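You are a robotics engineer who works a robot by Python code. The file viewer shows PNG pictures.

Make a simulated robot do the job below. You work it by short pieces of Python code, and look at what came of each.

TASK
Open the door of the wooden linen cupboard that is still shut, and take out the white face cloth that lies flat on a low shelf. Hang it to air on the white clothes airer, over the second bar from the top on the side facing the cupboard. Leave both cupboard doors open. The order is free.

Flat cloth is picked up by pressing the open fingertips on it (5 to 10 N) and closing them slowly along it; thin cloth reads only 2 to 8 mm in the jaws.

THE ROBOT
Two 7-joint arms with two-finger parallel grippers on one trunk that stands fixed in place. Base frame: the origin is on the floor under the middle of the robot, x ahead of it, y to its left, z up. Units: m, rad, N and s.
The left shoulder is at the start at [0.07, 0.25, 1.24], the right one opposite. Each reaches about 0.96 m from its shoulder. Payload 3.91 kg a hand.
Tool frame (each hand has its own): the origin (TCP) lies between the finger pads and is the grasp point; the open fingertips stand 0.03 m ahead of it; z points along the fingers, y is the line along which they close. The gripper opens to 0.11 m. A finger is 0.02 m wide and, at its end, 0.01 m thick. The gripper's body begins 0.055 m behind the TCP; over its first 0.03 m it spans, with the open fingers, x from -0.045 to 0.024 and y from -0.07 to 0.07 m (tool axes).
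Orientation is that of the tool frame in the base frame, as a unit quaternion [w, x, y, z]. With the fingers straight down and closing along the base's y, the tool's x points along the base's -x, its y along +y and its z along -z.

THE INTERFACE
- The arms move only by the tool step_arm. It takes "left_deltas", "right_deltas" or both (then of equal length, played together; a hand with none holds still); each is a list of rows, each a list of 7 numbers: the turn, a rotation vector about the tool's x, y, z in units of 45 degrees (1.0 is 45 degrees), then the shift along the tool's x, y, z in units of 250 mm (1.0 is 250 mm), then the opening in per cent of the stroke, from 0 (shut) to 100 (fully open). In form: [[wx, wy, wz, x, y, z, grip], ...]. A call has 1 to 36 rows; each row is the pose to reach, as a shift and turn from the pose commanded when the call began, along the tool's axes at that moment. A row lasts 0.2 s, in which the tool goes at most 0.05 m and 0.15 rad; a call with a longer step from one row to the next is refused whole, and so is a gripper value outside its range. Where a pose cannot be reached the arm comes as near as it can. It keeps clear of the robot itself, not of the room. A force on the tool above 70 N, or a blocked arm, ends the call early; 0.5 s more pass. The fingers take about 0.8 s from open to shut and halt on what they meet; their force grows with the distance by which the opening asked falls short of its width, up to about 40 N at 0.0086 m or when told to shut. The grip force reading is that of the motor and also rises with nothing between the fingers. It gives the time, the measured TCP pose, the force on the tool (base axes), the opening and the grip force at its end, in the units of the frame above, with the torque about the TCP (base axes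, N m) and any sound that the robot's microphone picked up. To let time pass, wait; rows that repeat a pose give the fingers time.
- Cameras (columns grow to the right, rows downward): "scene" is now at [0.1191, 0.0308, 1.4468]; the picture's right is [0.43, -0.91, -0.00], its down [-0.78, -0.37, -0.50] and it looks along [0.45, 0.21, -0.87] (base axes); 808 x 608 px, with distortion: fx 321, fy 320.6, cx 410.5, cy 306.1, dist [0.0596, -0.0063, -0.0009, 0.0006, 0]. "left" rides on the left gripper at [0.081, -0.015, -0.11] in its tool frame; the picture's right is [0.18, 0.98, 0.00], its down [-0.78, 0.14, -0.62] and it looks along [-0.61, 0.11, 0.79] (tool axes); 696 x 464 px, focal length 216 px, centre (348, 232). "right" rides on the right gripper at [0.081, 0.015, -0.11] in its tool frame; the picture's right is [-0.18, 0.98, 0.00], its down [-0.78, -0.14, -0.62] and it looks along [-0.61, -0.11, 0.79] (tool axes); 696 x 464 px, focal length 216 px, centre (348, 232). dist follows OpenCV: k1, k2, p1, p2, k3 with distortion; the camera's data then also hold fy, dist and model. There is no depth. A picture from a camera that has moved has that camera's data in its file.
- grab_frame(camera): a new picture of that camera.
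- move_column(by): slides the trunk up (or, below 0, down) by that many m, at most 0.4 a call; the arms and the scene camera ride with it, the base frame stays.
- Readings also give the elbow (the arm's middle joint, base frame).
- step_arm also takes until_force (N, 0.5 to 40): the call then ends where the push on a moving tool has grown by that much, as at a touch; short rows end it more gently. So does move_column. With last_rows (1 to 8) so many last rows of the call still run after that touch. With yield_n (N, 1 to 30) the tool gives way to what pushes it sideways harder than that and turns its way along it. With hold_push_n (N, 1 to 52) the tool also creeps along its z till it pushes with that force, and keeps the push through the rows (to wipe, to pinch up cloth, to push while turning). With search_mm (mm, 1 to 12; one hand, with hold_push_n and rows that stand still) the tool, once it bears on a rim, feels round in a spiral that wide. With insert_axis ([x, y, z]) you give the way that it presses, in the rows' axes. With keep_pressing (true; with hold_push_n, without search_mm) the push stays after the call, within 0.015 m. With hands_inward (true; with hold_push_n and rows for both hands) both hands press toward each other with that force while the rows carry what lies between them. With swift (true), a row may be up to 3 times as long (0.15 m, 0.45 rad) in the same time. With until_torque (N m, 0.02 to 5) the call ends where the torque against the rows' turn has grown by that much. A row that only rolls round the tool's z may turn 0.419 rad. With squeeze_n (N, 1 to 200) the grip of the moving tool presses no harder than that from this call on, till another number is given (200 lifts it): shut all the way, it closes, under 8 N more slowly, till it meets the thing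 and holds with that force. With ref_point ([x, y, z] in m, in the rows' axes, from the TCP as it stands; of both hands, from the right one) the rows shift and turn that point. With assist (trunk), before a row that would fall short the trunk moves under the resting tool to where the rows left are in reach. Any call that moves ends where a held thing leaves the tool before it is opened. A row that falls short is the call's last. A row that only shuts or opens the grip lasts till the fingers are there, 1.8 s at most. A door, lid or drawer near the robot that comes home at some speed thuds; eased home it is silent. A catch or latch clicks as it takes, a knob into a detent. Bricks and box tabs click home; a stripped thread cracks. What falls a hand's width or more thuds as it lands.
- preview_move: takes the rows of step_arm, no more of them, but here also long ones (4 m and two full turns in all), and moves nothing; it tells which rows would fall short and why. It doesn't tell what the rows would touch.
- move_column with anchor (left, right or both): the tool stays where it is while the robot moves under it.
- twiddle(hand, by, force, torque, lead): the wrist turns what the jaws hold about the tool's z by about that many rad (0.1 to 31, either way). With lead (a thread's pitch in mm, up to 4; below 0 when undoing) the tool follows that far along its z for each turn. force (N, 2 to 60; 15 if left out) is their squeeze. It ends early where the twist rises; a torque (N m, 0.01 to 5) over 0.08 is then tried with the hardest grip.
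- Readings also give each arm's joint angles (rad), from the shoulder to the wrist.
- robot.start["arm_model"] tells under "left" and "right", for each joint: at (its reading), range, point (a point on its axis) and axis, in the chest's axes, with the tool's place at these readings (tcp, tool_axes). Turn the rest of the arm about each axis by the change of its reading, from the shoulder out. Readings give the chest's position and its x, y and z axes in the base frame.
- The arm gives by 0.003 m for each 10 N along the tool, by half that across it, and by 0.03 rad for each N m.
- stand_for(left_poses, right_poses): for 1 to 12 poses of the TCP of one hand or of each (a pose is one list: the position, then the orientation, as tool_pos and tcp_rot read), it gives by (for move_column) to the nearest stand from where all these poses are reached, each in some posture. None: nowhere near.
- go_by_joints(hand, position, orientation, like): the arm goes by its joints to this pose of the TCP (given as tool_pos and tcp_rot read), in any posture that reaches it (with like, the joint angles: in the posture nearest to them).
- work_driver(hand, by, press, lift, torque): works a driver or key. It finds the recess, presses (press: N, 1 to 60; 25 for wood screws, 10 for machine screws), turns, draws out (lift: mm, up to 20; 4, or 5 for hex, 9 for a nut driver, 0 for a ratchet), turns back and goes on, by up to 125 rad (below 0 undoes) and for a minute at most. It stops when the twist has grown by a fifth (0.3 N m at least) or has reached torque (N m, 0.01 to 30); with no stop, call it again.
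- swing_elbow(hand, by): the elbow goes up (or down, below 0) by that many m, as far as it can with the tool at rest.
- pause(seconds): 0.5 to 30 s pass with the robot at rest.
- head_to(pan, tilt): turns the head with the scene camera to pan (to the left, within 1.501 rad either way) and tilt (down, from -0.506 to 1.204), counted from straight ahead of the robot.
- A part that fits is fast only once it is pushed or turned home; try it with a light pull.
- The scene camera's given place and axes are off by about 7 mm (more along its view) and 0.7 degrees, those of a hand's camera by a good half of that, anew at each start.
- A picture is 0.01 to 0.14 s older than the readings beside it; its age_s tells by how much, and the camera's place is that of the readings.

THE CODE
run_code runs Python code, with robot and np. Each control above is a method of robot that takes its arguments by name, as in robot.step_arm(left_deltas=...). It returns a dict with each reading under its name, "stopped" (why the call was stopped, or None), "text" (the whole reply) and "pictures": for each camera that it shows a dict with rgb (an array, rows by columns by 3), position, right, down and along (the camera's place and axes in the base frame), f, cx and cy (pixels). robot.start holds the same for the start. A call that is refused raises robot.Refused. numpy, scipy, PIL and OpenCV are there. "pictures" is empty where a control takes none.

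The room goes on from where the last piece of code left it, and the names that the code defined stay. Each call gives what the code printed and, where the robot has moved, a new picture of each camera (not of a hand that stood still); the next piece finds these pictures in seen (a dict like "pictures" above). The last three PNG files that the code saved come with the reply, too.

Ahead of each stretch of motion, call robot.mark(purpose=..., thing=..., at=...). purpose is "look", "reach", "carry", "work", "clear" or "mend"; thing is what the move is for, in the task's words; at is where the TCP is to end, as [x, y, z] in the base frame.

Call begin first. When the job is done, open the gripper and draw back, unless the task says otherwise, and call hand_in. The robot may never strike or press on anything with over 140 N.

Request:
begin()

```text
The code runs in /workdir/runs/start0.
t: 0.0
left_tool_pos: [0.4352, 0.2473, 1.2926]
left_tcp_rot: [-0.002, 0.0, 1.0, -0.001]
left_force: [-0.8, -0.7, 0.1]
left_wrist_torque: [0.01, 0.01, 0.02]
left_grip_width: 0.1099
left_finger_force: 0.0
left_joint angles: [-0.237, 2.464, 0.609, 2.046, 2.436, -1.36, 0.773]
left_elbow: [0.1608, 0.4889, 1.5469]
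right_tool_pos: [0.5703, -0.0955, 1.2745]
right_tcp_rot: [-0.001, 0.0, 1.0, 0.0]
right_force: [1.0, -0.6, 0.7]
right_wrist_torque: [-0.02, 0.03, 0.03]
right_grip_width: 0.1101
right_finger_force: 0.0
right_joint angles: [1.824, 0.464, -1.321, 1.597, -1.323, 1.918, -1.937]
right_elbow: [0.4215, -0.4111, 1.3382]
trunk travel left (down, up): [-0.675, 0.265]
chest position: [0.0042, 0.0006, 1.2399]
chest axes: [[1.0, 0.0, -0.0035], [0.0, 1.0, -0.0005], [0.0035, 0.0005, 1.0]]
head pan, tilt: [0.44, 1.045]
at 0 s; pictures: scene, right, left
```

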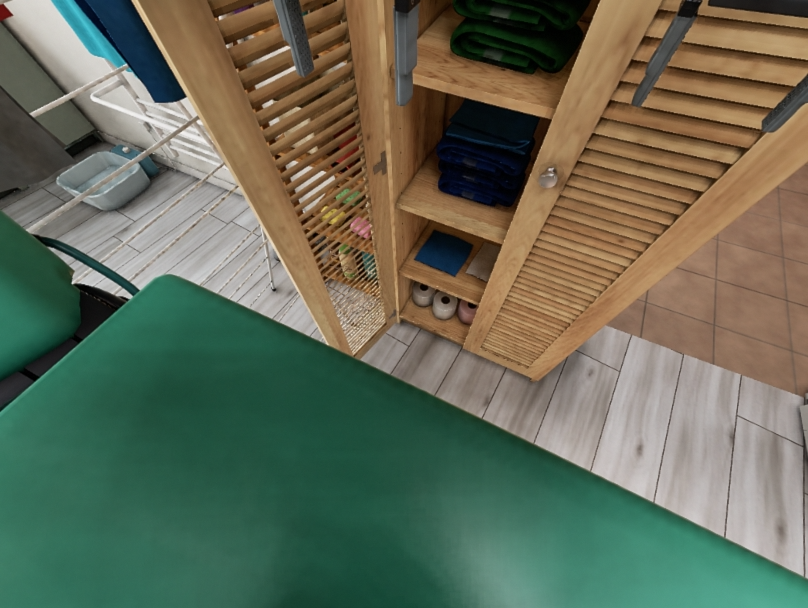

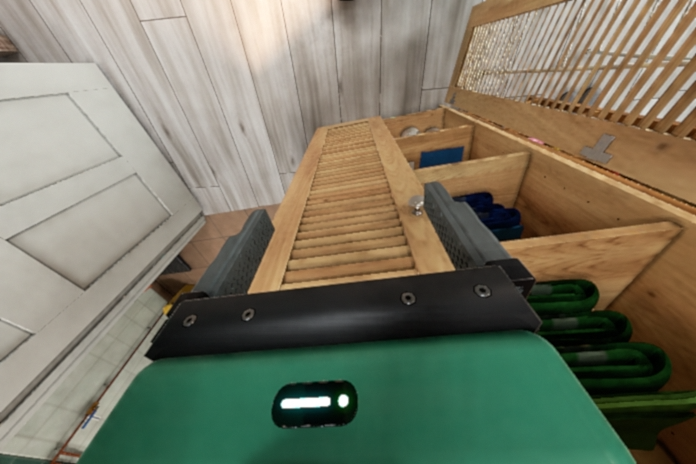

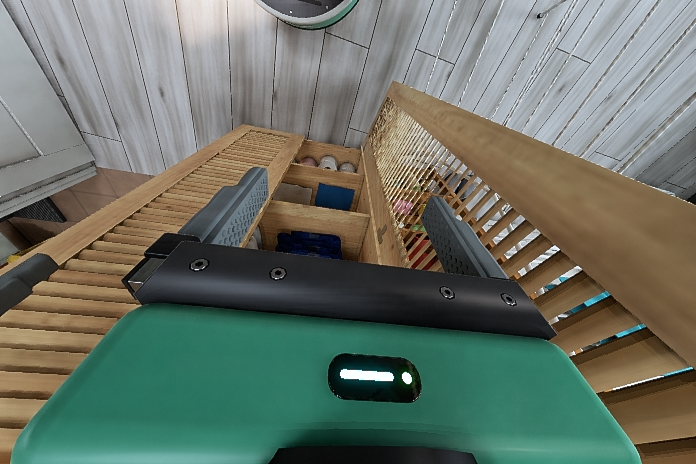

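```python
import numpy as np, cv2, json
from PIL import Image
s=robot.start
print(s.keys())
for k,v in s['pictures'].items():
    print(k,{a:(b if a!='rgb' else b.shape) for a,b in v.items()})
print(s['arm_model'])
print(s['text'])
```

```text
dict_keys(['stopped', 'text', 't', 'left_tool_pos', 'left_tcp_rot', 'left_force', 'left_wrist_torque', 'left_grip_width', 'left_finger_force', 'left_joint angles', 'left_elbow', 'right_tool_pos', 'right_tcp_rot', 'right_force', 'right_wrist_torque', 'right_grip_width', 'right_finger_force', 'right_joint angles', 'right_elbow', 'trunk travel left (down, up)', 'chest position', 'chest axes', 'head pan, tilt', 'pictures', 'arm_model'])
scene {'position': array([0.1191, 0.0308, 1.4468]), 'right': array([ 0.4253, -0.905 , -0.001 ]), 'down': array([-0.7849, -0.3683, -0.4982]), 'along': array([ 0.4505,  0.2127, -0.8671]), 'f': 321.0, 'cx': 410.5, 'cy': 306.1, 'fy': 320.6, 'dist': array([ 0.0596, -0.0063, -0.0009,  0.0006,  0.    ]), 'model': 'radial', 'age_s': 0.031, 'rgb': (608, 808, 3)}
right {'position': array([ 0.4893, -0.0805,  1.3858]), 'right': array([ 1.793e-01,  9.838e-01, -8.000e-04]), 'down': array([ 0.775 , -0.1407,  0.6162]), 'along': array([ 0.6061, -0.1111, -0.7876]), 'f': 215.5, 'cx': 348.0, 'cy': 232.0, 'age_s': 0.048, 'rgb': (464, 696, 3)}
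left {'position': array([0.3548, 0.2311, 1.4042]), 'right': array([-1.788e-01,  9.838e-01, -4.000e-04]), 'down': array([0.7759, 0.1413, 0.6148]), 'along': array([ 0.6049,  0.1097, -0.7887]), 'f': 215.5, 'cx': 348.0, 'cy': 232.0, 'age_s': 0.044, 'rgb': (464, 696, 3)}
{'left': {'at': [-0.23719, 2.4644, 0.60982, 2.04518, 2.43561, -1.36048, 0.7737], 'range': [[-1.15192, 2.96706], [-0.40143, 2.56563], [-2.56563, 2.56563], [0.03491, 2.51327], [-2.86234, 2.86234], [-2.00713, 2.00713], [-3.00197, 3.00197]], 'point': [[0.0657, 0.1738, 0.0006], [0.0657, 0.2494, 0.0007], [0.0873, 0.3245, 0.0917], [0.1555, 0.4909, 0.3073], [0.2497, 0.4171, 0.2979], [0.4261, 0.2452, 0.2464], [0.4264, 0.2452, 0.1914]], 'axis': [[0.0, -1.0, -0.0005], [0.9728, 0.0001, -0.2316], [-0.1805, -0.6262, -0.7585], [0.4382, 0.6392, -0.632], [-0.7009, 0.6832, 0.205], [-0.6986, -0.7155, -0.0039], [-0.0056, 0.0, 1.0]], 'slides': [False, False, False, False, False, False, False], 'tcp': [0.4271, 0.2452, 0.0564], 'tool_axes': [[-1.0, -0.0003, -0.0056], [-0.0003, 1.0, 0.0], [0.0056, 0.0, -1.0]]}, 'right': {'at': [1.82369, 0.46478, -1.32156, 1.59715, -1.32296, 1.91829, -1.93679], 'range': [[-1.15192, 2.96706], [-0.40143, 2.56563], [-2.56563, 2.56563], [0.03491, 2.51327], [-2.86234, 2.86234], [-2.00713, 2.00713], [-3.00197, 3.00197]], 'point': [[0.0657, -0.175, 0.0005], [0.0657, -0.2506, 0.0004], [0.1695, -0.3044, 0.0276], [0.4187, -0.4126, 0.098], [0.4758, -0.3172, 0.1433], [0.56, -0.0964, 0.2297], [0.5603, -0.0964, 0.1747]], 'axis': [[0.0, -1.0, -0.0005], [0.2536, 0.0005, -0.9673], [0.8647, -0.4483, 0.2265], [-0.3527, -0.221, 0.9093], [0.3347, 0.8777, 0.3431], [-0.9337, 0.3581, -0.0054], [0.006, 0.0005, -1.0]], 'slides': [False, False, False, False, False, False, False], 'tcp': [0.5612, -0.0963, 0.0397], 'tool_axes':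 [[-1.0, 0.0002, -0.006], [0.0002, 1.0, 0.0005], [0.006, 0.0005, -1.0]]}}
t: 0.0
left_tool_pos: [0.4352, 0.2473, 1.2926]
left_tcp_rot: [-0.002, 0.0, 1.0, -0.001]
left_force: [-0.8, -0.7, 0.1]
left_wrist_torque: [0.01, 0.01, 0.02]
left_grip_width: 0.1099
left_finger_force: 0.0
left_joint angles: [-0.237, 2.464, 0.609, 2.046, 2.436, -1.36, 0.773]
left_elbow: [0.1608, 0.4889, 1.5469]
right_tool_pos: [0.5703, -0.0955, 1.2745]
right_tcp_rot: [-0.001, 0.0, 1.0, 0.0]
right_force: [1.0, -0.6, 0.7]
right_wrist_torque: [-0.02, 0.03, 0.03]
right_grip_width: 0.1101
right_finger_force: 0.0
right_joint angles: [1.824, 0.464, -1.321, 1.597, -1.323, 1.918, -1.937]
right_elbow: [0.4215, -0.4111, 1.3382]
trunk travel left (down, up): [-0.675, 0.265]
chest position: [0.0042, 0.0006, 1.2399]
chest axes: [[1.0, 0.0, -0.0035], [0.0, 1.0, -0.0005], [0.0035, 0.0005, 1.0]]
head pan, tilt: [0.44, 1.045]
at 0 s; pictures: none, as the robot has not moved
```

```python
from scipy.spatial.transform import Rotation as Rot
P0=robot.start['pictures']
def ray(c,u,v):
    if 'dist' in c:
        K=np.array([[c['f'],0,c['cx']],[0,c['fy'],c['cy']],[0,0,1]])
        p=cv2.undistortPoints(np.array([[[u,v]]],float),K,np.array(c['dist']))[0,0]
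    else: p=np.array([(u-c['cx'])/c['f'],(v-c['cy'])/c['f']])
    d=np.array(c['along'])+p[0]*np.array(c['right'])+p[1]*np.array(c['down'])
    return np.array(c['position']),d/np.linalg.norm(d)
def proj(c,P):
    d=np.array(P,float)-c['position']; x=d@c['right']/(d@c['along']); y=d@c['down']/(d@c['along'])
    if 'dist' in c:
        k1,k2,p1,p2,k3=c['dist']; r2=x*x+y*y; f=1+k1*r2+k2*r2*r2+k3*r2**3
        x,y=x*f+2*p1*x*y+p2*(r2+2*x*x), y*f+p1*(r2+2*y*y)+2*p2*x*y
        return np.array([c['cx']+c['f']*x,c['cy']+c['fy']*y])
    return np.array([c['cx']+c['f']*x,c['cy']+c['f']*y])
def tri(*obs):
    A=np.zeros((3,3));b=np.zeros(3)
    for c,u,v in obs:
        o,d=ray(c,u,v);M=np.eye(3)-np.outer(d,d);A+=M;b+=M@o
    P=np.linalg.solve(A,b)
    return P.round(4),[ (proj(c,P)-[u,v]).round(1).tolist() for c,u,v in obs]
def onplane(c,u,v,ax,val):
    o,d=ray(c,u,v);return (o+d*(val-o[ax])/d[ax]).round(4)
def crop(c,x0,y0,x1,y1,name,sc=None,grid=20,gain=1.0):
    im=c['rgb'][y0:y1,x0:x1]
    if gain!=1: im=(255*(im/255.)**(1/gain)).astype(np.uint8)
    if sc is None: sc=max(1,min(1200//(x1-x0),1000//(y1-y0)))
    im=cv2.resize(im,None,fx=sc,fy=sc,interpolation=cv2.INTER_CUBIC).copy()
    for x in range((x0//grid+1)*grid,x1,grid):
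        X=int((x-x0+.5)*sc);cv2.line(im,(X,0),(X,8),(255,0,0),1);cv2.putText(im,str(x),(X-12,20),0,0.4,(255,0,0),1)
    for y in range((y0//grid+1)*grid,y1,grid):
        Y=int((y-y0+.5)*sc);cv2.line(im,(0,Y),(8,Y),(255,0,0),1);cv2.putText(im,str(y),(10,Y+4),0,0.4,(255,0,0),1)
    for x in range((x0//grid+1)*grid,x1,grid):
        for y in range((y0//grid+1)*grid,y1,grid):
            cv2.circle(im,(int((x-x0+.5)*sc),int((y-y0+.5)*sc)),1,(255,0,0),-1)
    Image.fromarray(im).save(name)
crop(P0['scene'],330,130,630,400,'a.png')
crop(P0['right'],290,70,560,290,'b.png')
crop(P0['left'],210,70,450,290,'c.png')
```

```text
at 0 s; pictures: a.png, b.png, c.png
```

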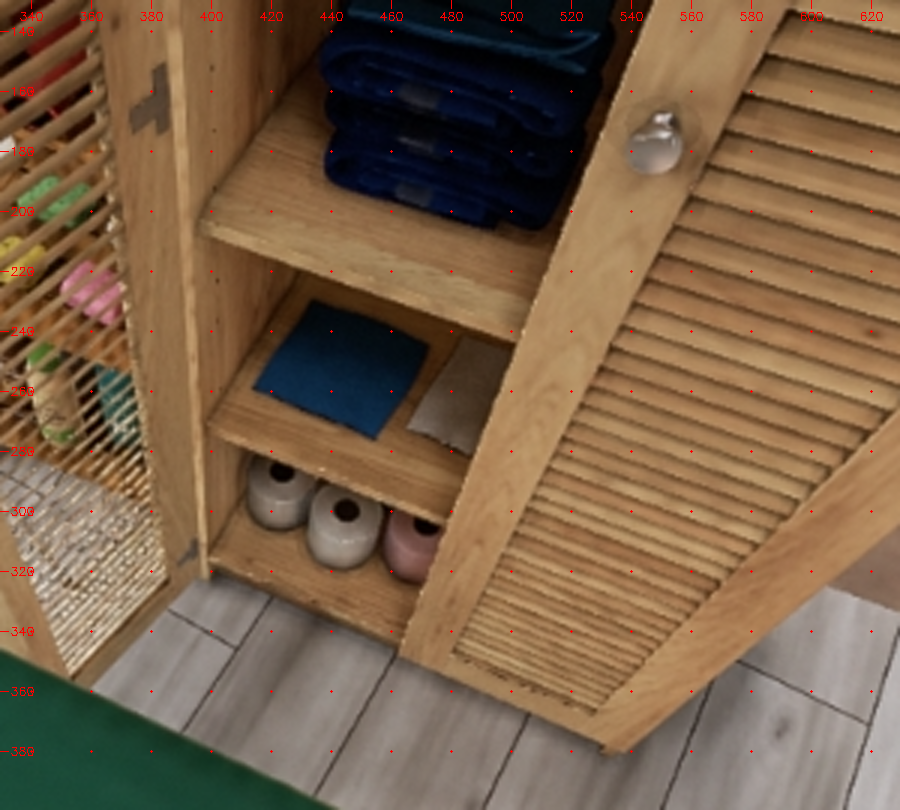

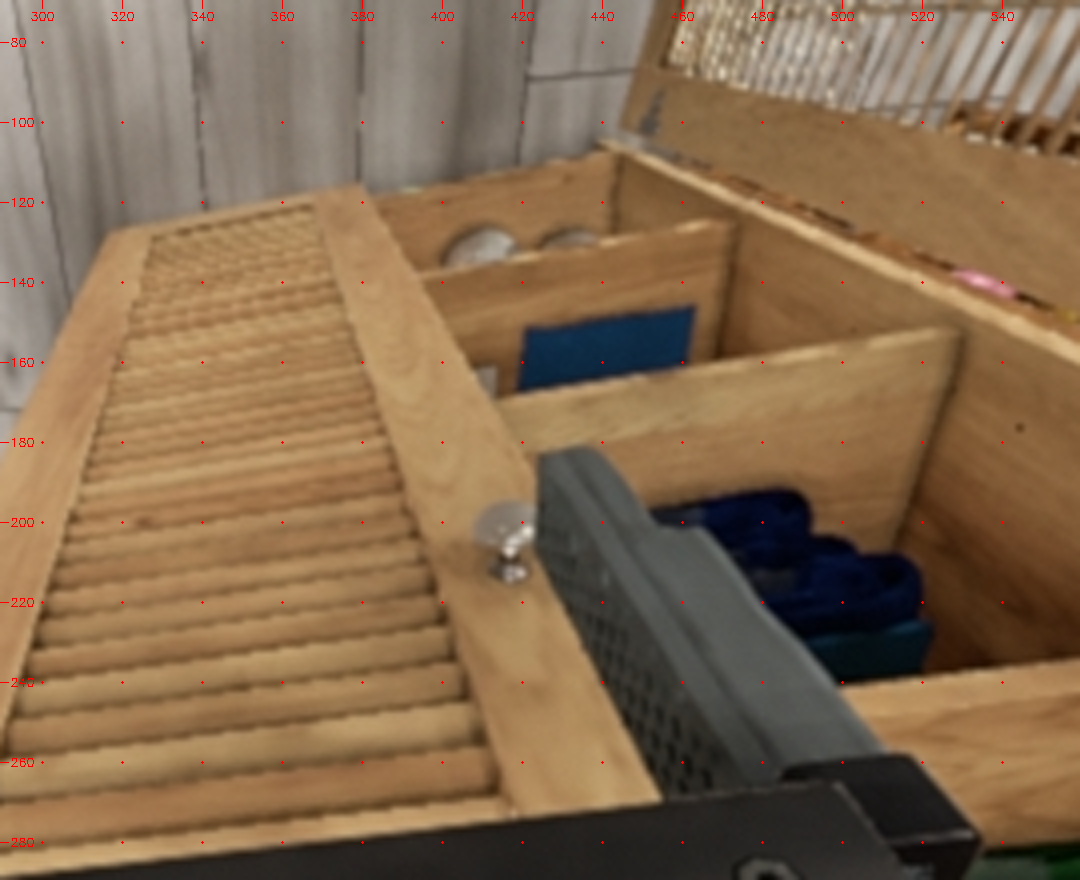

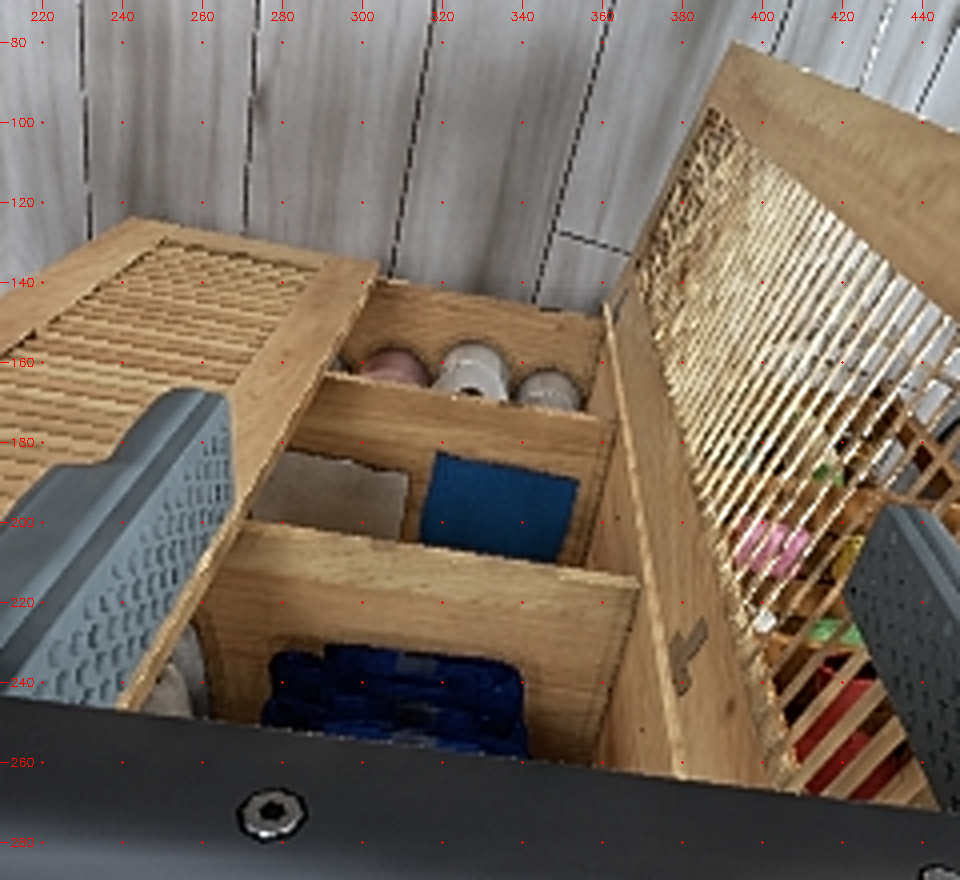

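```python
S,R,L=P0['scene'],P0['right'],P0['left']
print('knob',tri((S,548,179),(R,416,201)))
print('knob base',tri((S,551,170),(R,416.5,212.5)))
print('door bottom free',tri((S,463,348),(R,379.5,116),(L,303.5,135)))
print('door bottom hinge',tri((S,536,380),(R,316,127),(L,243,124)))
print('left side bottom',tri((S,397.5,322),(R,440,105),(L,361,146)))
print('shelf1 left front',tri((S,399.5,271),(R,472,126),(L,363,175)))
print('shelf2 left front',tri((S,397,204),(R,529,153),(L,369,216)))
print('blue FL',tri((S,414,259),(R,463,146),(L,354,190)))
print('blue FR',tri((S,455,276),(R,421,151),(L,318.5,182.5)))
print('grey FL',tri((S,465.5,272.5),(R,413,161),(L,311.5,188)))
print('open door bottom free',tri((S,353,357),(L,393,80)))
print('hinge mid', tri((S,380,163),(L,381,233)))
```

```text
knob (array([0.7275, 0.0147, 1.0074]), [[0.1, 0.2], [0.2, 0.1]])
knob base (array([0.755 , 0.0159, 1.0082]), [[0.1, 0.2], [0.2, 0.1]])
door bottom free (array([0.7249, 0.0459, 0.0969]), [[2.1, 0.6], [0.1, -2.6], [1.2, 2.3]])
door bottom hinge (array([ 0.7256, -0.294 ,  0.0833]), [[4.2, 1.6], [1.9, -1.5], [1.1, 1.3]])
left side bottom (array([0.7474, 0.3887, 0.0203]), [[1.9, 1.3], [1.0, -2.2], [0.7, 2.1]])
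shelf1 left front (array([0.7658, 0.3791, 0.4315]), [[0.9, 1.6], [0.7, -2.8], [0.1, 3.1]])
shelf2 left front (array([0.7693, 0.3823, 0.7676]), [[-0.3, 0.4], [-0.8, -2.6], [-0.0, 2.4]])
blue FL (array([0.8427, 0.352 , 0.4357]), [[1.1, 1.0], [0.4, -1.8], [0.5, 1.8]])
blue FR (array([0.8295, 0.1748, 0.4437]), [[1.0, 0.9], [0.3, -1.6], [0.5, 1.8]])
grey FL (array([0.8706, 0.1442, 0.4329]), [[1.5, 0.8], [0.4, -1.8], [0.7, 1.8]])
open door bottom free (array([0.3806, 0.3883, 0.4246]), [[-5.5, 0.4], [-4.8, 2.2]])
hinge mid (array([0.6837, 0.3766, 0.9618]), [[-0.9, 0.4], [-0.7, 0.4]])
at 0 s; pictures: none, as the robot has not moved
```

```python
robot.mark(purpose="look",thing="white clothes airer",at=[0.4352,0.2473,1.2926])
r=robot.head_to(pan=1.25,tilt=0.6)
print(r['text'])
```

```text
t: 1.5
left_tool_pos: [0.4353, 0.2473, 1.2928]
left_tcp_rot: [-0.002, 0.0, 1.0, -0.001]
left_force: [0.2, -0.7, 0.8]
left_wrist_torque: [0.0, -0.01, 0.02]
left_grip_width: 0.1099
left_finger_force: 0.0
left_joint angles: [-0.237, 2.464, 0.611, 2.044, 2.436, -1.361, 0.773]
left_elbow: [0.1608, 0.4889, 1.5469]
right_tool_pos: [0.57, -0.0957, 1.2746]
right_tcp_rot: [-0.001, 0.0, 1.0, -0.001]
right_force: [-0.7, 0.5, 0.0]
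right_wrist_torque: [-0.01, 0.03, -0.01]
right_grip_width: 0.1101
right_finger_force: 0.1
right_joint angles: [1.824, 0.466, -1.321, 1.597, -1.321, 1.92, -1.936]
right_elbow: [0.4215, -0.4111, 1.3382]
trunk travel left (down, up): [-0.675, 0.265]
chest position: [0.0042, 0.0006, 1.2399]
chest axes: [[1.0, 0.0, -0.0035], [0.0, 1.0, -0.0005], [0.0035, 0.0005, 1.0]]
head pan, tilt: [1.248, 0.602]
at 2 s; pictures: scene
```

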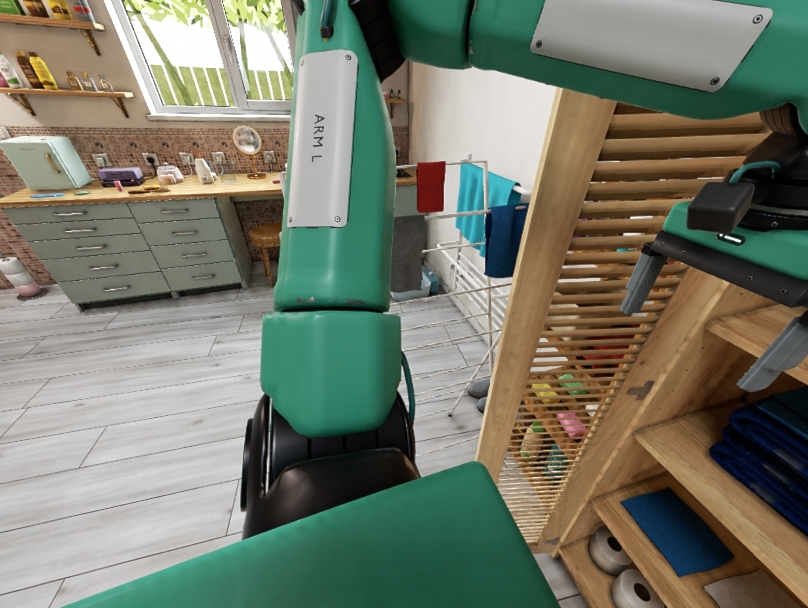

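```python
S1=seen['scene']
print({a:b for a,b in S1.items() if a!='rgb'})
crop(S1,370,130,560,450,'a.png',sc=4)
crop(S,0,0,330,330,'b.png',sc=4)
crop(L,400,0,696,220,'c.png',sc=4)
```

```text
{'position': array([0.0852, 0.0909, 1.4844]), 'right': array([ 0.9485, -0.3167, -0.0031]), 'down': array([-0.1821, -0.5372, -0.8236]), 'along': array([ 0.2592,  0.7817, -0.5672]), 'f': 321.0, 'cx': 410.5, 'cy': 306.1, 'fy': 320.6, 'dist': array([ 0.0596, -0.0063, -0.0009,  0.0006,  0.    ]), 'model': 'radial', 'age_s': 0.042}
at 2 s; pictures: a.png, b.png, c.png
```

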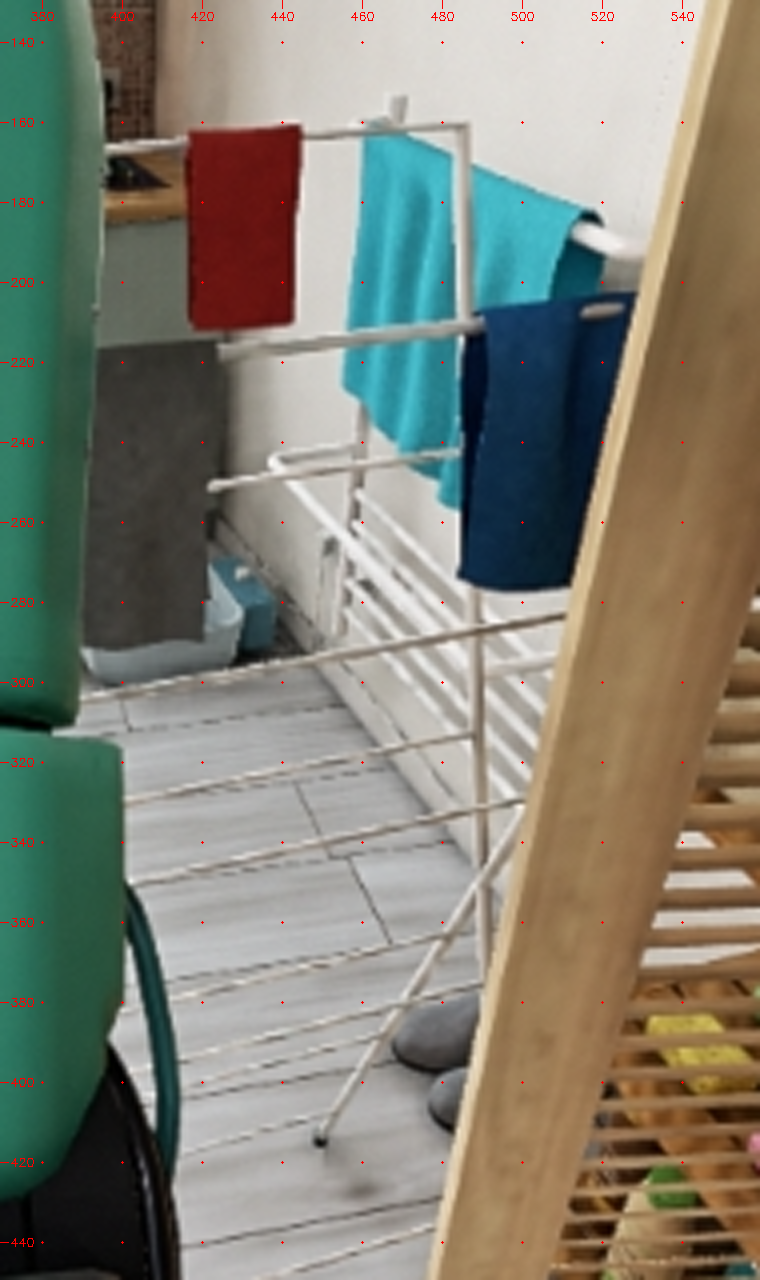

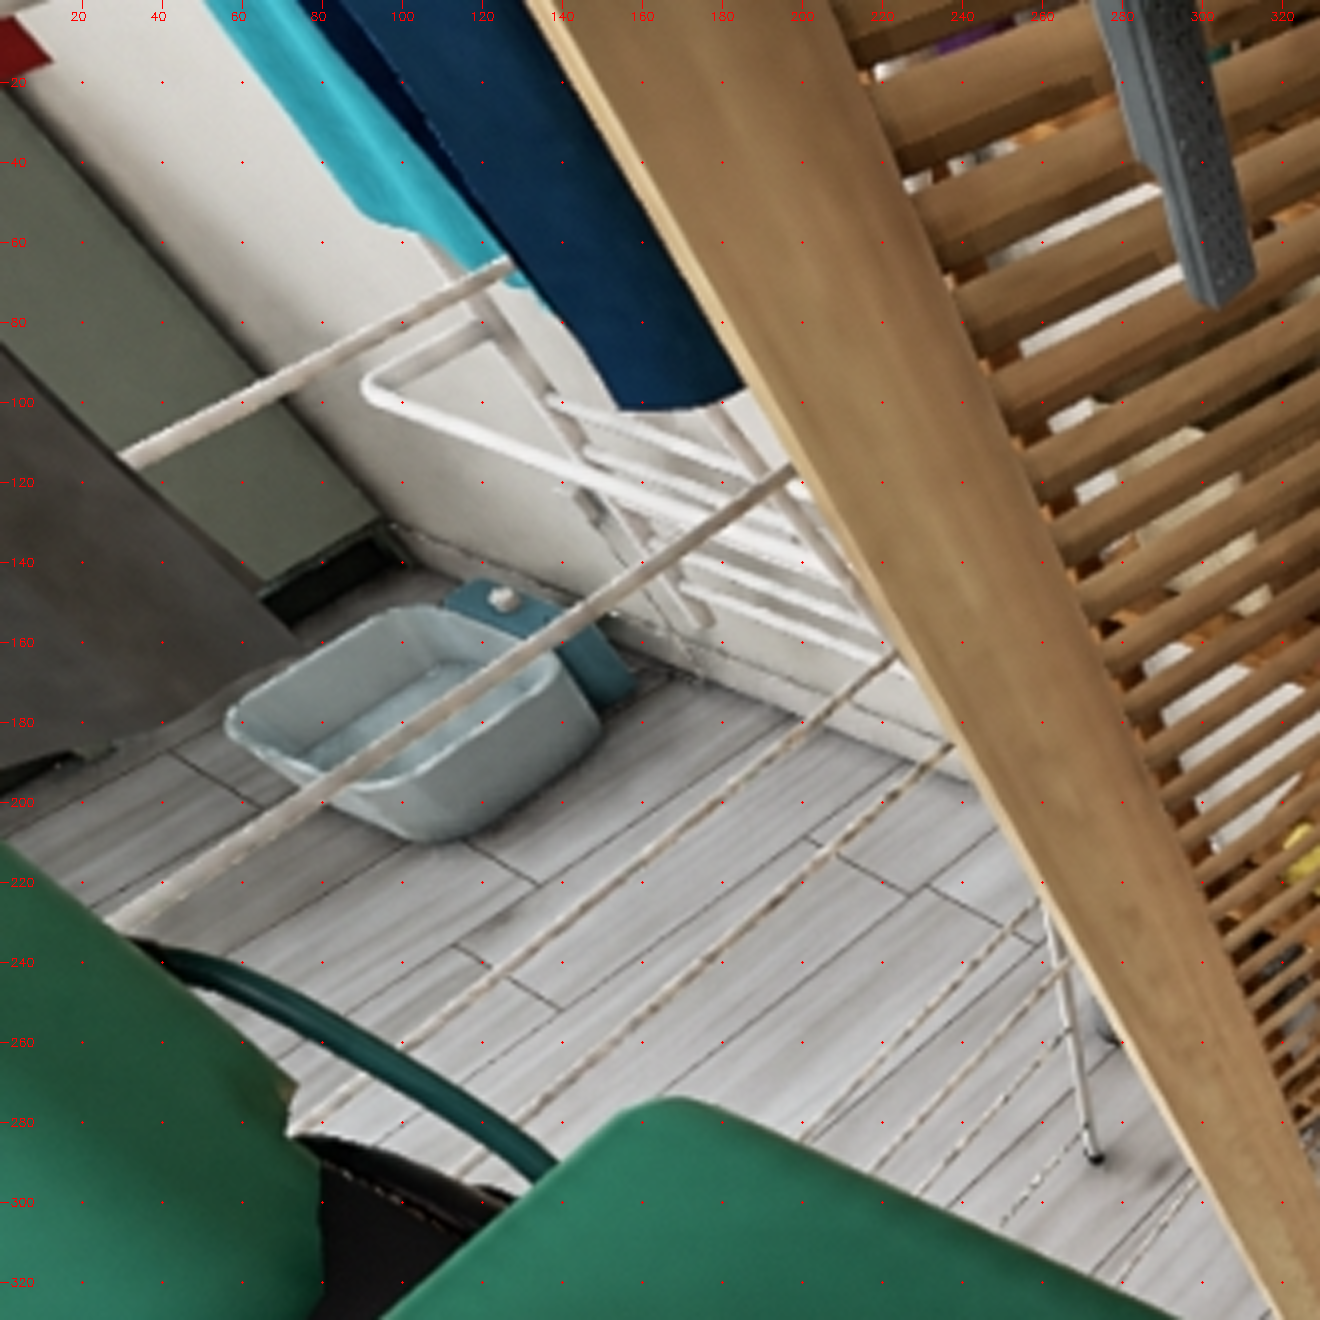

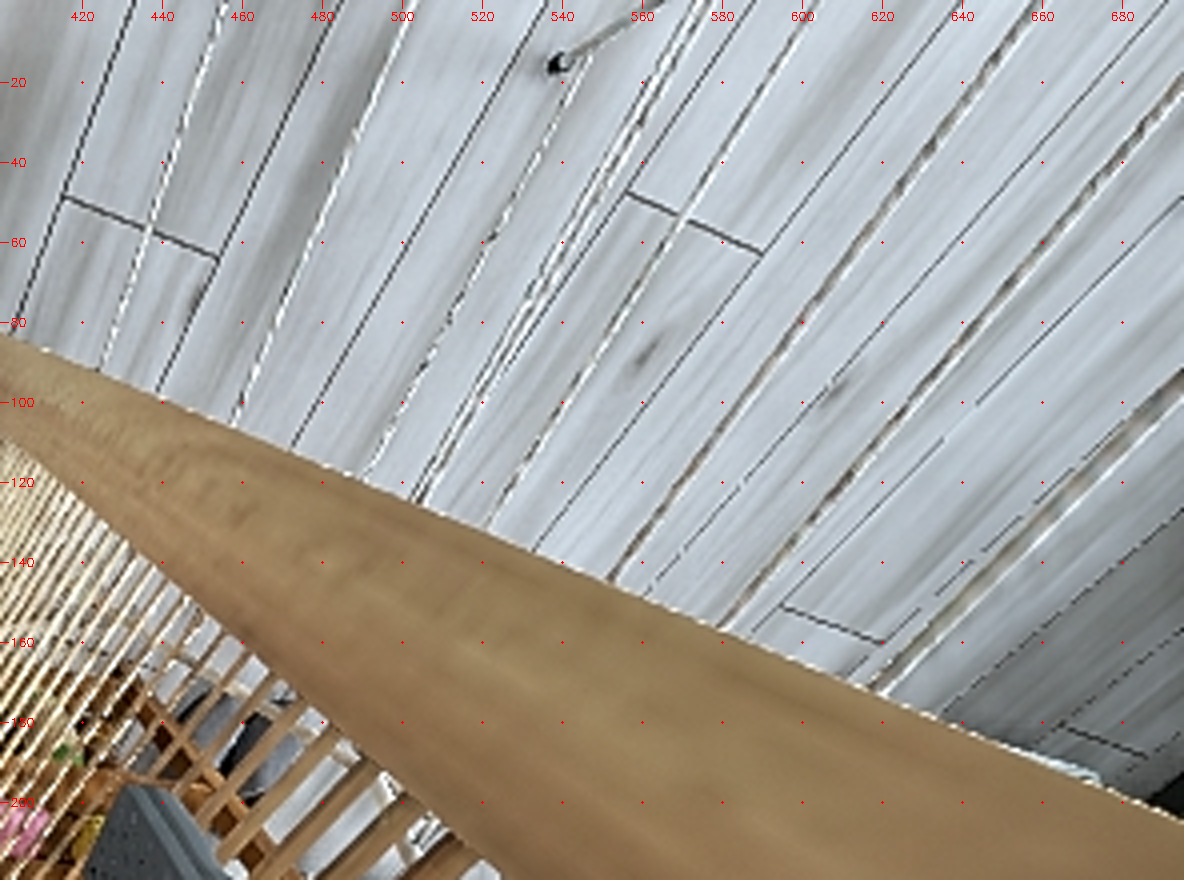

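```python
from scipy.spatial.transform import Slerp
AM=robot.start['arm_model']
state=dict(r)
def q2R(q): return Rot.from_quat([q[1],q[2],q[3],q[0]])
def R2q(Rm):
    q=Rm.as_quat(); return [float(q[3]),float(q[0]),float(q[1]),float(q[2])]
def pose(h): return np.array(state[h+'_tool_pos']),q2R(state[h+'_tcp_rot'])
def fk(h,q,chest=None):
    m=AM[h]; Rm=np.eye(3); t=np.zeros(3); pts=[]
    for i in range(7):
        p=Rm@np.array(m['point'][i])+t; a=Rm@np.array(m['axis'][i]); a/=np.linalg.norm(a); pts.append(p)
        Q=Rot.from_rotvec(a*(q[i]-m['at'][i])).as_matrix()
        Rm=Q@Rm; t=Q@(t-p)+p
    tcp=Rm@np.array(m['tcp'])+t; T=Rm@np.array(m['tool_axes']).T
    c=np.array(state['chest position']) if chest is None else np.array(chest); C=np.array(state['chest axes']).T
    return C@tcp+c, Rot.from_matrix(C@T), np.array([C@p+c for p in pts])
def mkR(z,y):
    z=np.array(z,float);z/=np.linalg.norm(z);y=np.array(y,float);y-=z*(y@z);y/=np.linalg.norm(y)
    return Rot.from_matrix(np.c_[np.cross(y,z),y,z])
def rows_from(h,poses,base=None):
    p0,R0=pose(h) if base is None else base
    out=[]
    for p,Rm,g in poses:
        out.append([float(x) for x in list((R0.inv()*Rm).as_rotvec()/(np.pi/4))+list(R0.inv().apply(np.array(p)-p0)/0.25)+[g]])
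    return out
def upd(r):
    global state
    state.update({k:v for k,v in r.items() if k!='pictures'}); return r
print(fk('left',state['left_joint angles'])[0],fk('right',state['right_joint angles'])[0])
print('open door free corner',onplane(L,393,80,2,0.08),onplane(L,393,80,2,0.05))
print('room door',tri((R,205,215),(L,97,167)),onplane(R,205,215,2,0.0),onplane(R,97,63,2,0.0),onplane(S,803,398,2,0))
Rk=mkR([1,0,0],[0,1,0])
pv=robot.preview_move(right_deltas=rows_from('right',[([0.64,0.015,1.007],Rk,70),([0.715,0.015,1.007],Rk,70)]))
print(pv)
```

```text
[0.43169515 0.24566233 1.29535184] [ 0.56527855 -0.09642741  1.2780947 ]
open door free corner [0.3768 0.4645 0.08  ] [0.3773 0.4698 0.05  ]
room door (array([ 1.2065, -1.3516, -0.0247]), [[-0.2, -0.2], [0.2, 0.2]]) [ 1.1957 -1.3289  0.    ] [ 0.2596 -1.3318  0.    ] [ 1.1654 -1.2958  0.    ]
{'stopped': None, 'text': 'right hand would fall short: row 2 (row 2: joint 3, 5 at its end (1 is at the shoulder); short by 0.047 m and 0.017 rad; another posture of the arm reaches the last pose; with assist the robot looks for a place from which the rows are in reach)', 'right hand would fall short': 'row 2 (row 2: joint 3, 5 at its end (1 is at the shoulder); short by 0.047 m and 0.017 rad; another posture of the arm reaches the last pose; with assist the robot looks for a place from which the rows are in reach)', 'pictures': {}}
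at 2 s; pictures: scene
```

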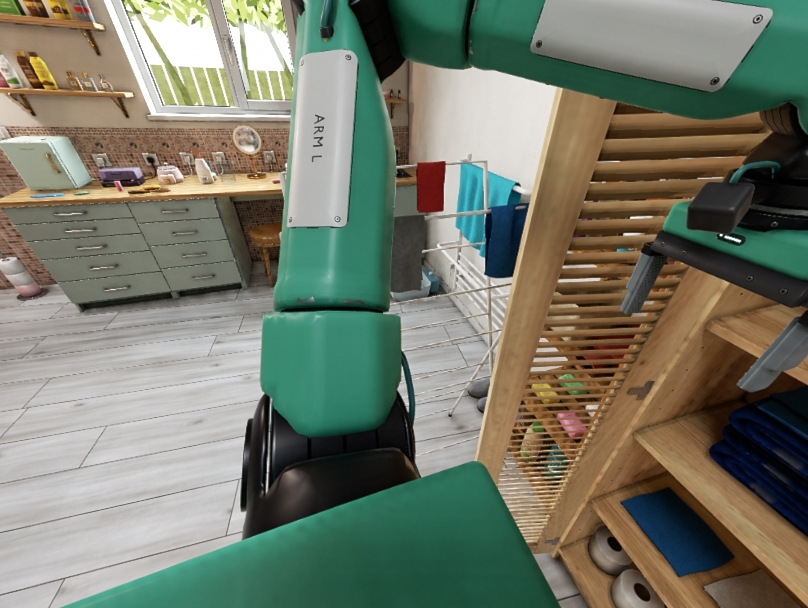

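```python
from scipy.optimize import least_squares
def ik(h,p,Rm,q0,chest=None,elbow=None,we=0.3,wq=0.02):
    lo,hi=np.array(AM[h]['range']).T
    q0=np.clip(np.array(q0,float),lo+0.021,hi-0.021)
    def f(q):
        t,T,pts=fk(h,q,chest)
        e=[(t-p)*10,(Rm.inv()*T).as_rotvec()*3,wq*(q-q0)]
        if elbow is not None: e.append(we*(pts[3]-elbow))
        return np.concatenate(e)
    s=least_squares(f,q0,bounds=(lo+0.02,hi-0.02),max_nfev=60)
    t,T,pts=fk(h,s.x,chest)
    return s.x,np.linalg.norm(t-p),(Rm.inv()*T).magnitude(),pts
def interp(way,dmax=0.04,amax=0.12):
    # way: list of (p,R,g); first is the start
    out=[]
    for (p0,R0,g0),(p1,R1,g1) in zip(way[:-1],way[1:]):
        p0=np.array(p0,float);p1=np.array(p1,float);rv=(R0.inv()*R1).as_rotvec()
        n=max(1,int(np.ceil(max(np.linalg.norm(p1-p0)/dmax,np.linalg.norm(rv)/amax))))
        for i in range(1,n+1):
            s=i/n; out.append((p0+(p1-p0)*s,R0*Rot.from_rotvec(rv*s),g0+(g1-g0)*s))
    return out
def track(h,poses,q=None,chest=None,every=3):
    q=np.array(state[h+'_joint angles']) if q is None else q
    for i,(p,Rm,g) in enumerate(poses):
        q,e,a,pts=ik(h,np.array(p),Rm,q,chest)
        if i%every==0 or i==len(poses)-1: print(i,np.round(p,2),q.round(2),'el',pts[3].round(2),round(e,3),round(a,2))
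    return q
H=np.array([0.745,-0.297,0]); K=np.array([0.718,0.015,1.007])
def arc(K,Rk,th,H=H,fr=1.0):
    Q=Rot.from_rotvec([0,0,th]); return H+Q.apply(K-H),Rot.from_rotvec([0,0,th*fr])*Rk
p0,R0=pose('right')
def pitchR(pitch,roll,yaw=0):
    # pitch from straight down toward +x, roll about tool z
    return Rot.from_rotvec([0,0,np.radians(yaw)])*Rot.from_rotvec([0,-np.radians(pitch),0])*mkR([0,0,-1],[0,1,0])*Rot.from_rotvec([0,0,np.radians(roll)])
for pit,roll,yaw,fr in [(90,0,0,1),(65,0,0,1),(90,90,15,0.6),(90,-90,15,0.6)]:
    Rk=pitchR(pit,roll,yaw); z=Rk.apply([0,0,1])
    way=[(p0,R0,100),(K-0.08*z,Rk,70),(K,Rk,70)]+[(*arc(K,Rk,t,fr=fr),0) for t in np.radians([20,40,60,80,95])]
    print(pit,roll,'cam side',Rk.apply([1,0,0]).round(2))
    print(robot.preview_move(right_deltas=rows_from('right',way[1:]))['text'])
    track('right',interp(way),every=6)
```

```text
90 0 cam side [-0.  0. -1.]
right hand would fall short: row 2, 3, 4, 5, 6, 7 (row 2: joint 3, 5 at its end (1 is at the shoulder); short by 0.051 m and 0.017 rad; another posture of the arm reaches the last pose; with assist the robot looks for a place from which the rows are in reach)
0 [ 0.57 -0.09  1.26] [ 1.8   0.47 -1.35  1.66 -1.43  1.84 -1.92] el [ 0.42 -0.41  1.33] 0.0 0.0
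6 [ 0.6  -0.04  1.14] [ 1.67  0.46 -1.58  1.99 -2.26  1.54 -1.6 ] el [ 0.44 -0.41  1.27] 0.0 0.0
12 [0.63 0.01 1.03] [ 1.87 -0.06 -2.46  1.86 -2.84  1.56 -0.63] el [ 0.46 -0.21  1.34] 0.0 0.0
18 [ 0.61 -0.01  1.01] [ 1.99 -0.17 -2.55  1.97 -2.84  1.52 -0.49] el [ 0.44 -0.17  1.38] 0.049 0.25
24 [ 0.46 -0.16  1.01] [ 2.2  -0.38 -2.55  2.49 -2.84  1.75 -0.24] el [ 0.38 -0.09  1.44] 0.18 0.68
30 [ 0.44 -0.35  1.01] [ 1.76  1.22 -2.55  1.67 -2.84 -1.37 -2.41] el [ 0.22 -0.62  1.25] 0.017 0.07
65 0 cam side [-0.42  0.   -0.91]
right hand would fall short: row 3, 4, 5, 6, 7 (row 3: joint 3, 5 at its end (1 is at the shoulder); short by 0.029 m and 0.105 rad; another posture of the arm reaches the last pose; with assist the robot looks for a place from which the rows are in reach)
0 [ 0.58 -0.08  1.25] [ 1.8   0.47 -1.35  1.65 -1.44  1.83 -1.93] el [ 0.43 -0.41  1.33] 0.0 0.0
6 [ 0.62 -0.02  1.11] [ 1.63  0.4  -1.62  1.91 -2.33  1.5  -1.58] el [ 0.45 -0.39  1.26] 0.0 0.0
12 [0.68 0.01 1.01] [ 1.65  0.26 -2.08  1.75 -2.84  1.19 -1.19] el [ 0.46 -0.34  1.26] 0.0 0.0
18 [ 0.5  -0.11  1.01] [ 0.28  0.7  -0.57  2.3  -2.47  0.88 -2.98] el [ 0.17 -0.5   0.94] 0.0 0.0
24 [ 0.43 -0.3   1.01] [ 1.84  1.22 -2.55  1.97 -2.84 -0.68 -2.42] el [ 0.22 -0.62  1.26] 0.059 0.2
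26 [ 0.44 -0.35  1.01] [ 1.77  1.15 -2.55  1.69 -2.84 -1.08 -2.44] el [ 0.24 -0.61  1.26] 0.077 0.31
90 90 cam side [-0.26  0.97 -0.  ]
right hand would fall short: row 1, 2, 3, 4, 5 (row 1: joint 5 at its end (1 is at the shoulder); short by 0.081 m and 0.541 rad; another posture of the arm reaches the last pose; with assist the robot looks for a place from which the rows are in reach)
0 [ 0.57 -0.09  1.26] [ 1.78  0.49 -1.31  1.64 -1.38  1.82 -1.88] el [ 0.42 -0.42  1.32] 0.0 0.0
6 [ 0.6  -0.06  1.16] [ 1.51  0.66 -1.3   1.97 -1.92  1.25 -1.37] el [ 0.4  -0.48  1.23] 0.0 0.0
12 [ 0.62 -0.03  1.07] [ 0.71  0.45 -0.81  2.05 -2.84  1.06 -1.17] el [ 0.32 -0.41  0.97] 0.01 0.07
18 [0.69 0.01 1.01] [ 0.2  -0.38 -0.13  1.68 -2.84  0.38 -2.19] el [ 0.16 -0.1   0.88] 0.011 0.07
24 [ 0.55 -0.05  1.01] [-0.04 -0.04 -0.23  2.12 -2.47  0.65 -2.18] el [ 0.07 -0.23  0.84] 0.0 0.0
30 [ 0.44 -0.23  1.01] [-0.27  0.48  0.19  2.19 -1.3   0.94 -2.69] el [-0.01 -0.44  0.89] 0.0 0.0
34 [ 0.44 -0.35  1.01] [-0.21  0.62  0.37  1.91 -0.95  1.35 -2.86] el [ 0.02 -0.49  0.92] 0.0 0.0
90 -90 cam side [ 0.26 -0.97 -0.  ]
right hand would fall short: row 1, 2, 3, 4, 5, 6, 7 (row 1: joint 3, 5 at its end (1 is at the shoulder); short by 0.037 m and 0.297 rad; another posture of the arm reaches the last pose; with assist the robot looks for a place from which the rows are in reach)
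0 [ 0.57 -0.09  1.26] [ 1.82  0.45 -1.36  1.62 -1.41  1.9  -2.01] el [ 0.43 -0.41  1.33] 0.0 0.0
6 [ 0.6  -0.06  1.18] [ 1.81  0.4  -1.61  1.88 -1.96  1.74 -2.25] el [ 0.44 -0.39  1.33] 0.0 0.0
12 [ 0.62 -0.03  1.09] [ 1.77  0.32 -1.98  2.   -2.65  1.57 -2.34] el [ 0.45 -0.36  1.31] 0.0 0.0
18 [ 0.64 -0.01  1.01] [ 1.94 -0.15 -2.55  1.87 -2.84  1.49 -2.09] el [ 0.44 -0.18  1.37] 0.037 0.2
24 [ 0.61 -0.01  1.01] [ 2.03 -0.18 -2.55  1.99 -2.84  1.46 -2.05] el [ 0.43 -0.17  1.4 ] 0.063 0.32
30 [ 0.46 -0.16  1.01] [ 2.16 -0.35 -2.55  2.49 -2.84  1.82 -1.82] el [ 0.39 -0.1   1.43] 0.174 0.55
36 [ 0.44 -0.35  1.01] [ 2.15  1.45 -2.55  1.85 -2.84 -0.98 -2.98] el [ 0.13 -0.65  1.26] 0.133 0.69
at 2 s; pictures: scene
```

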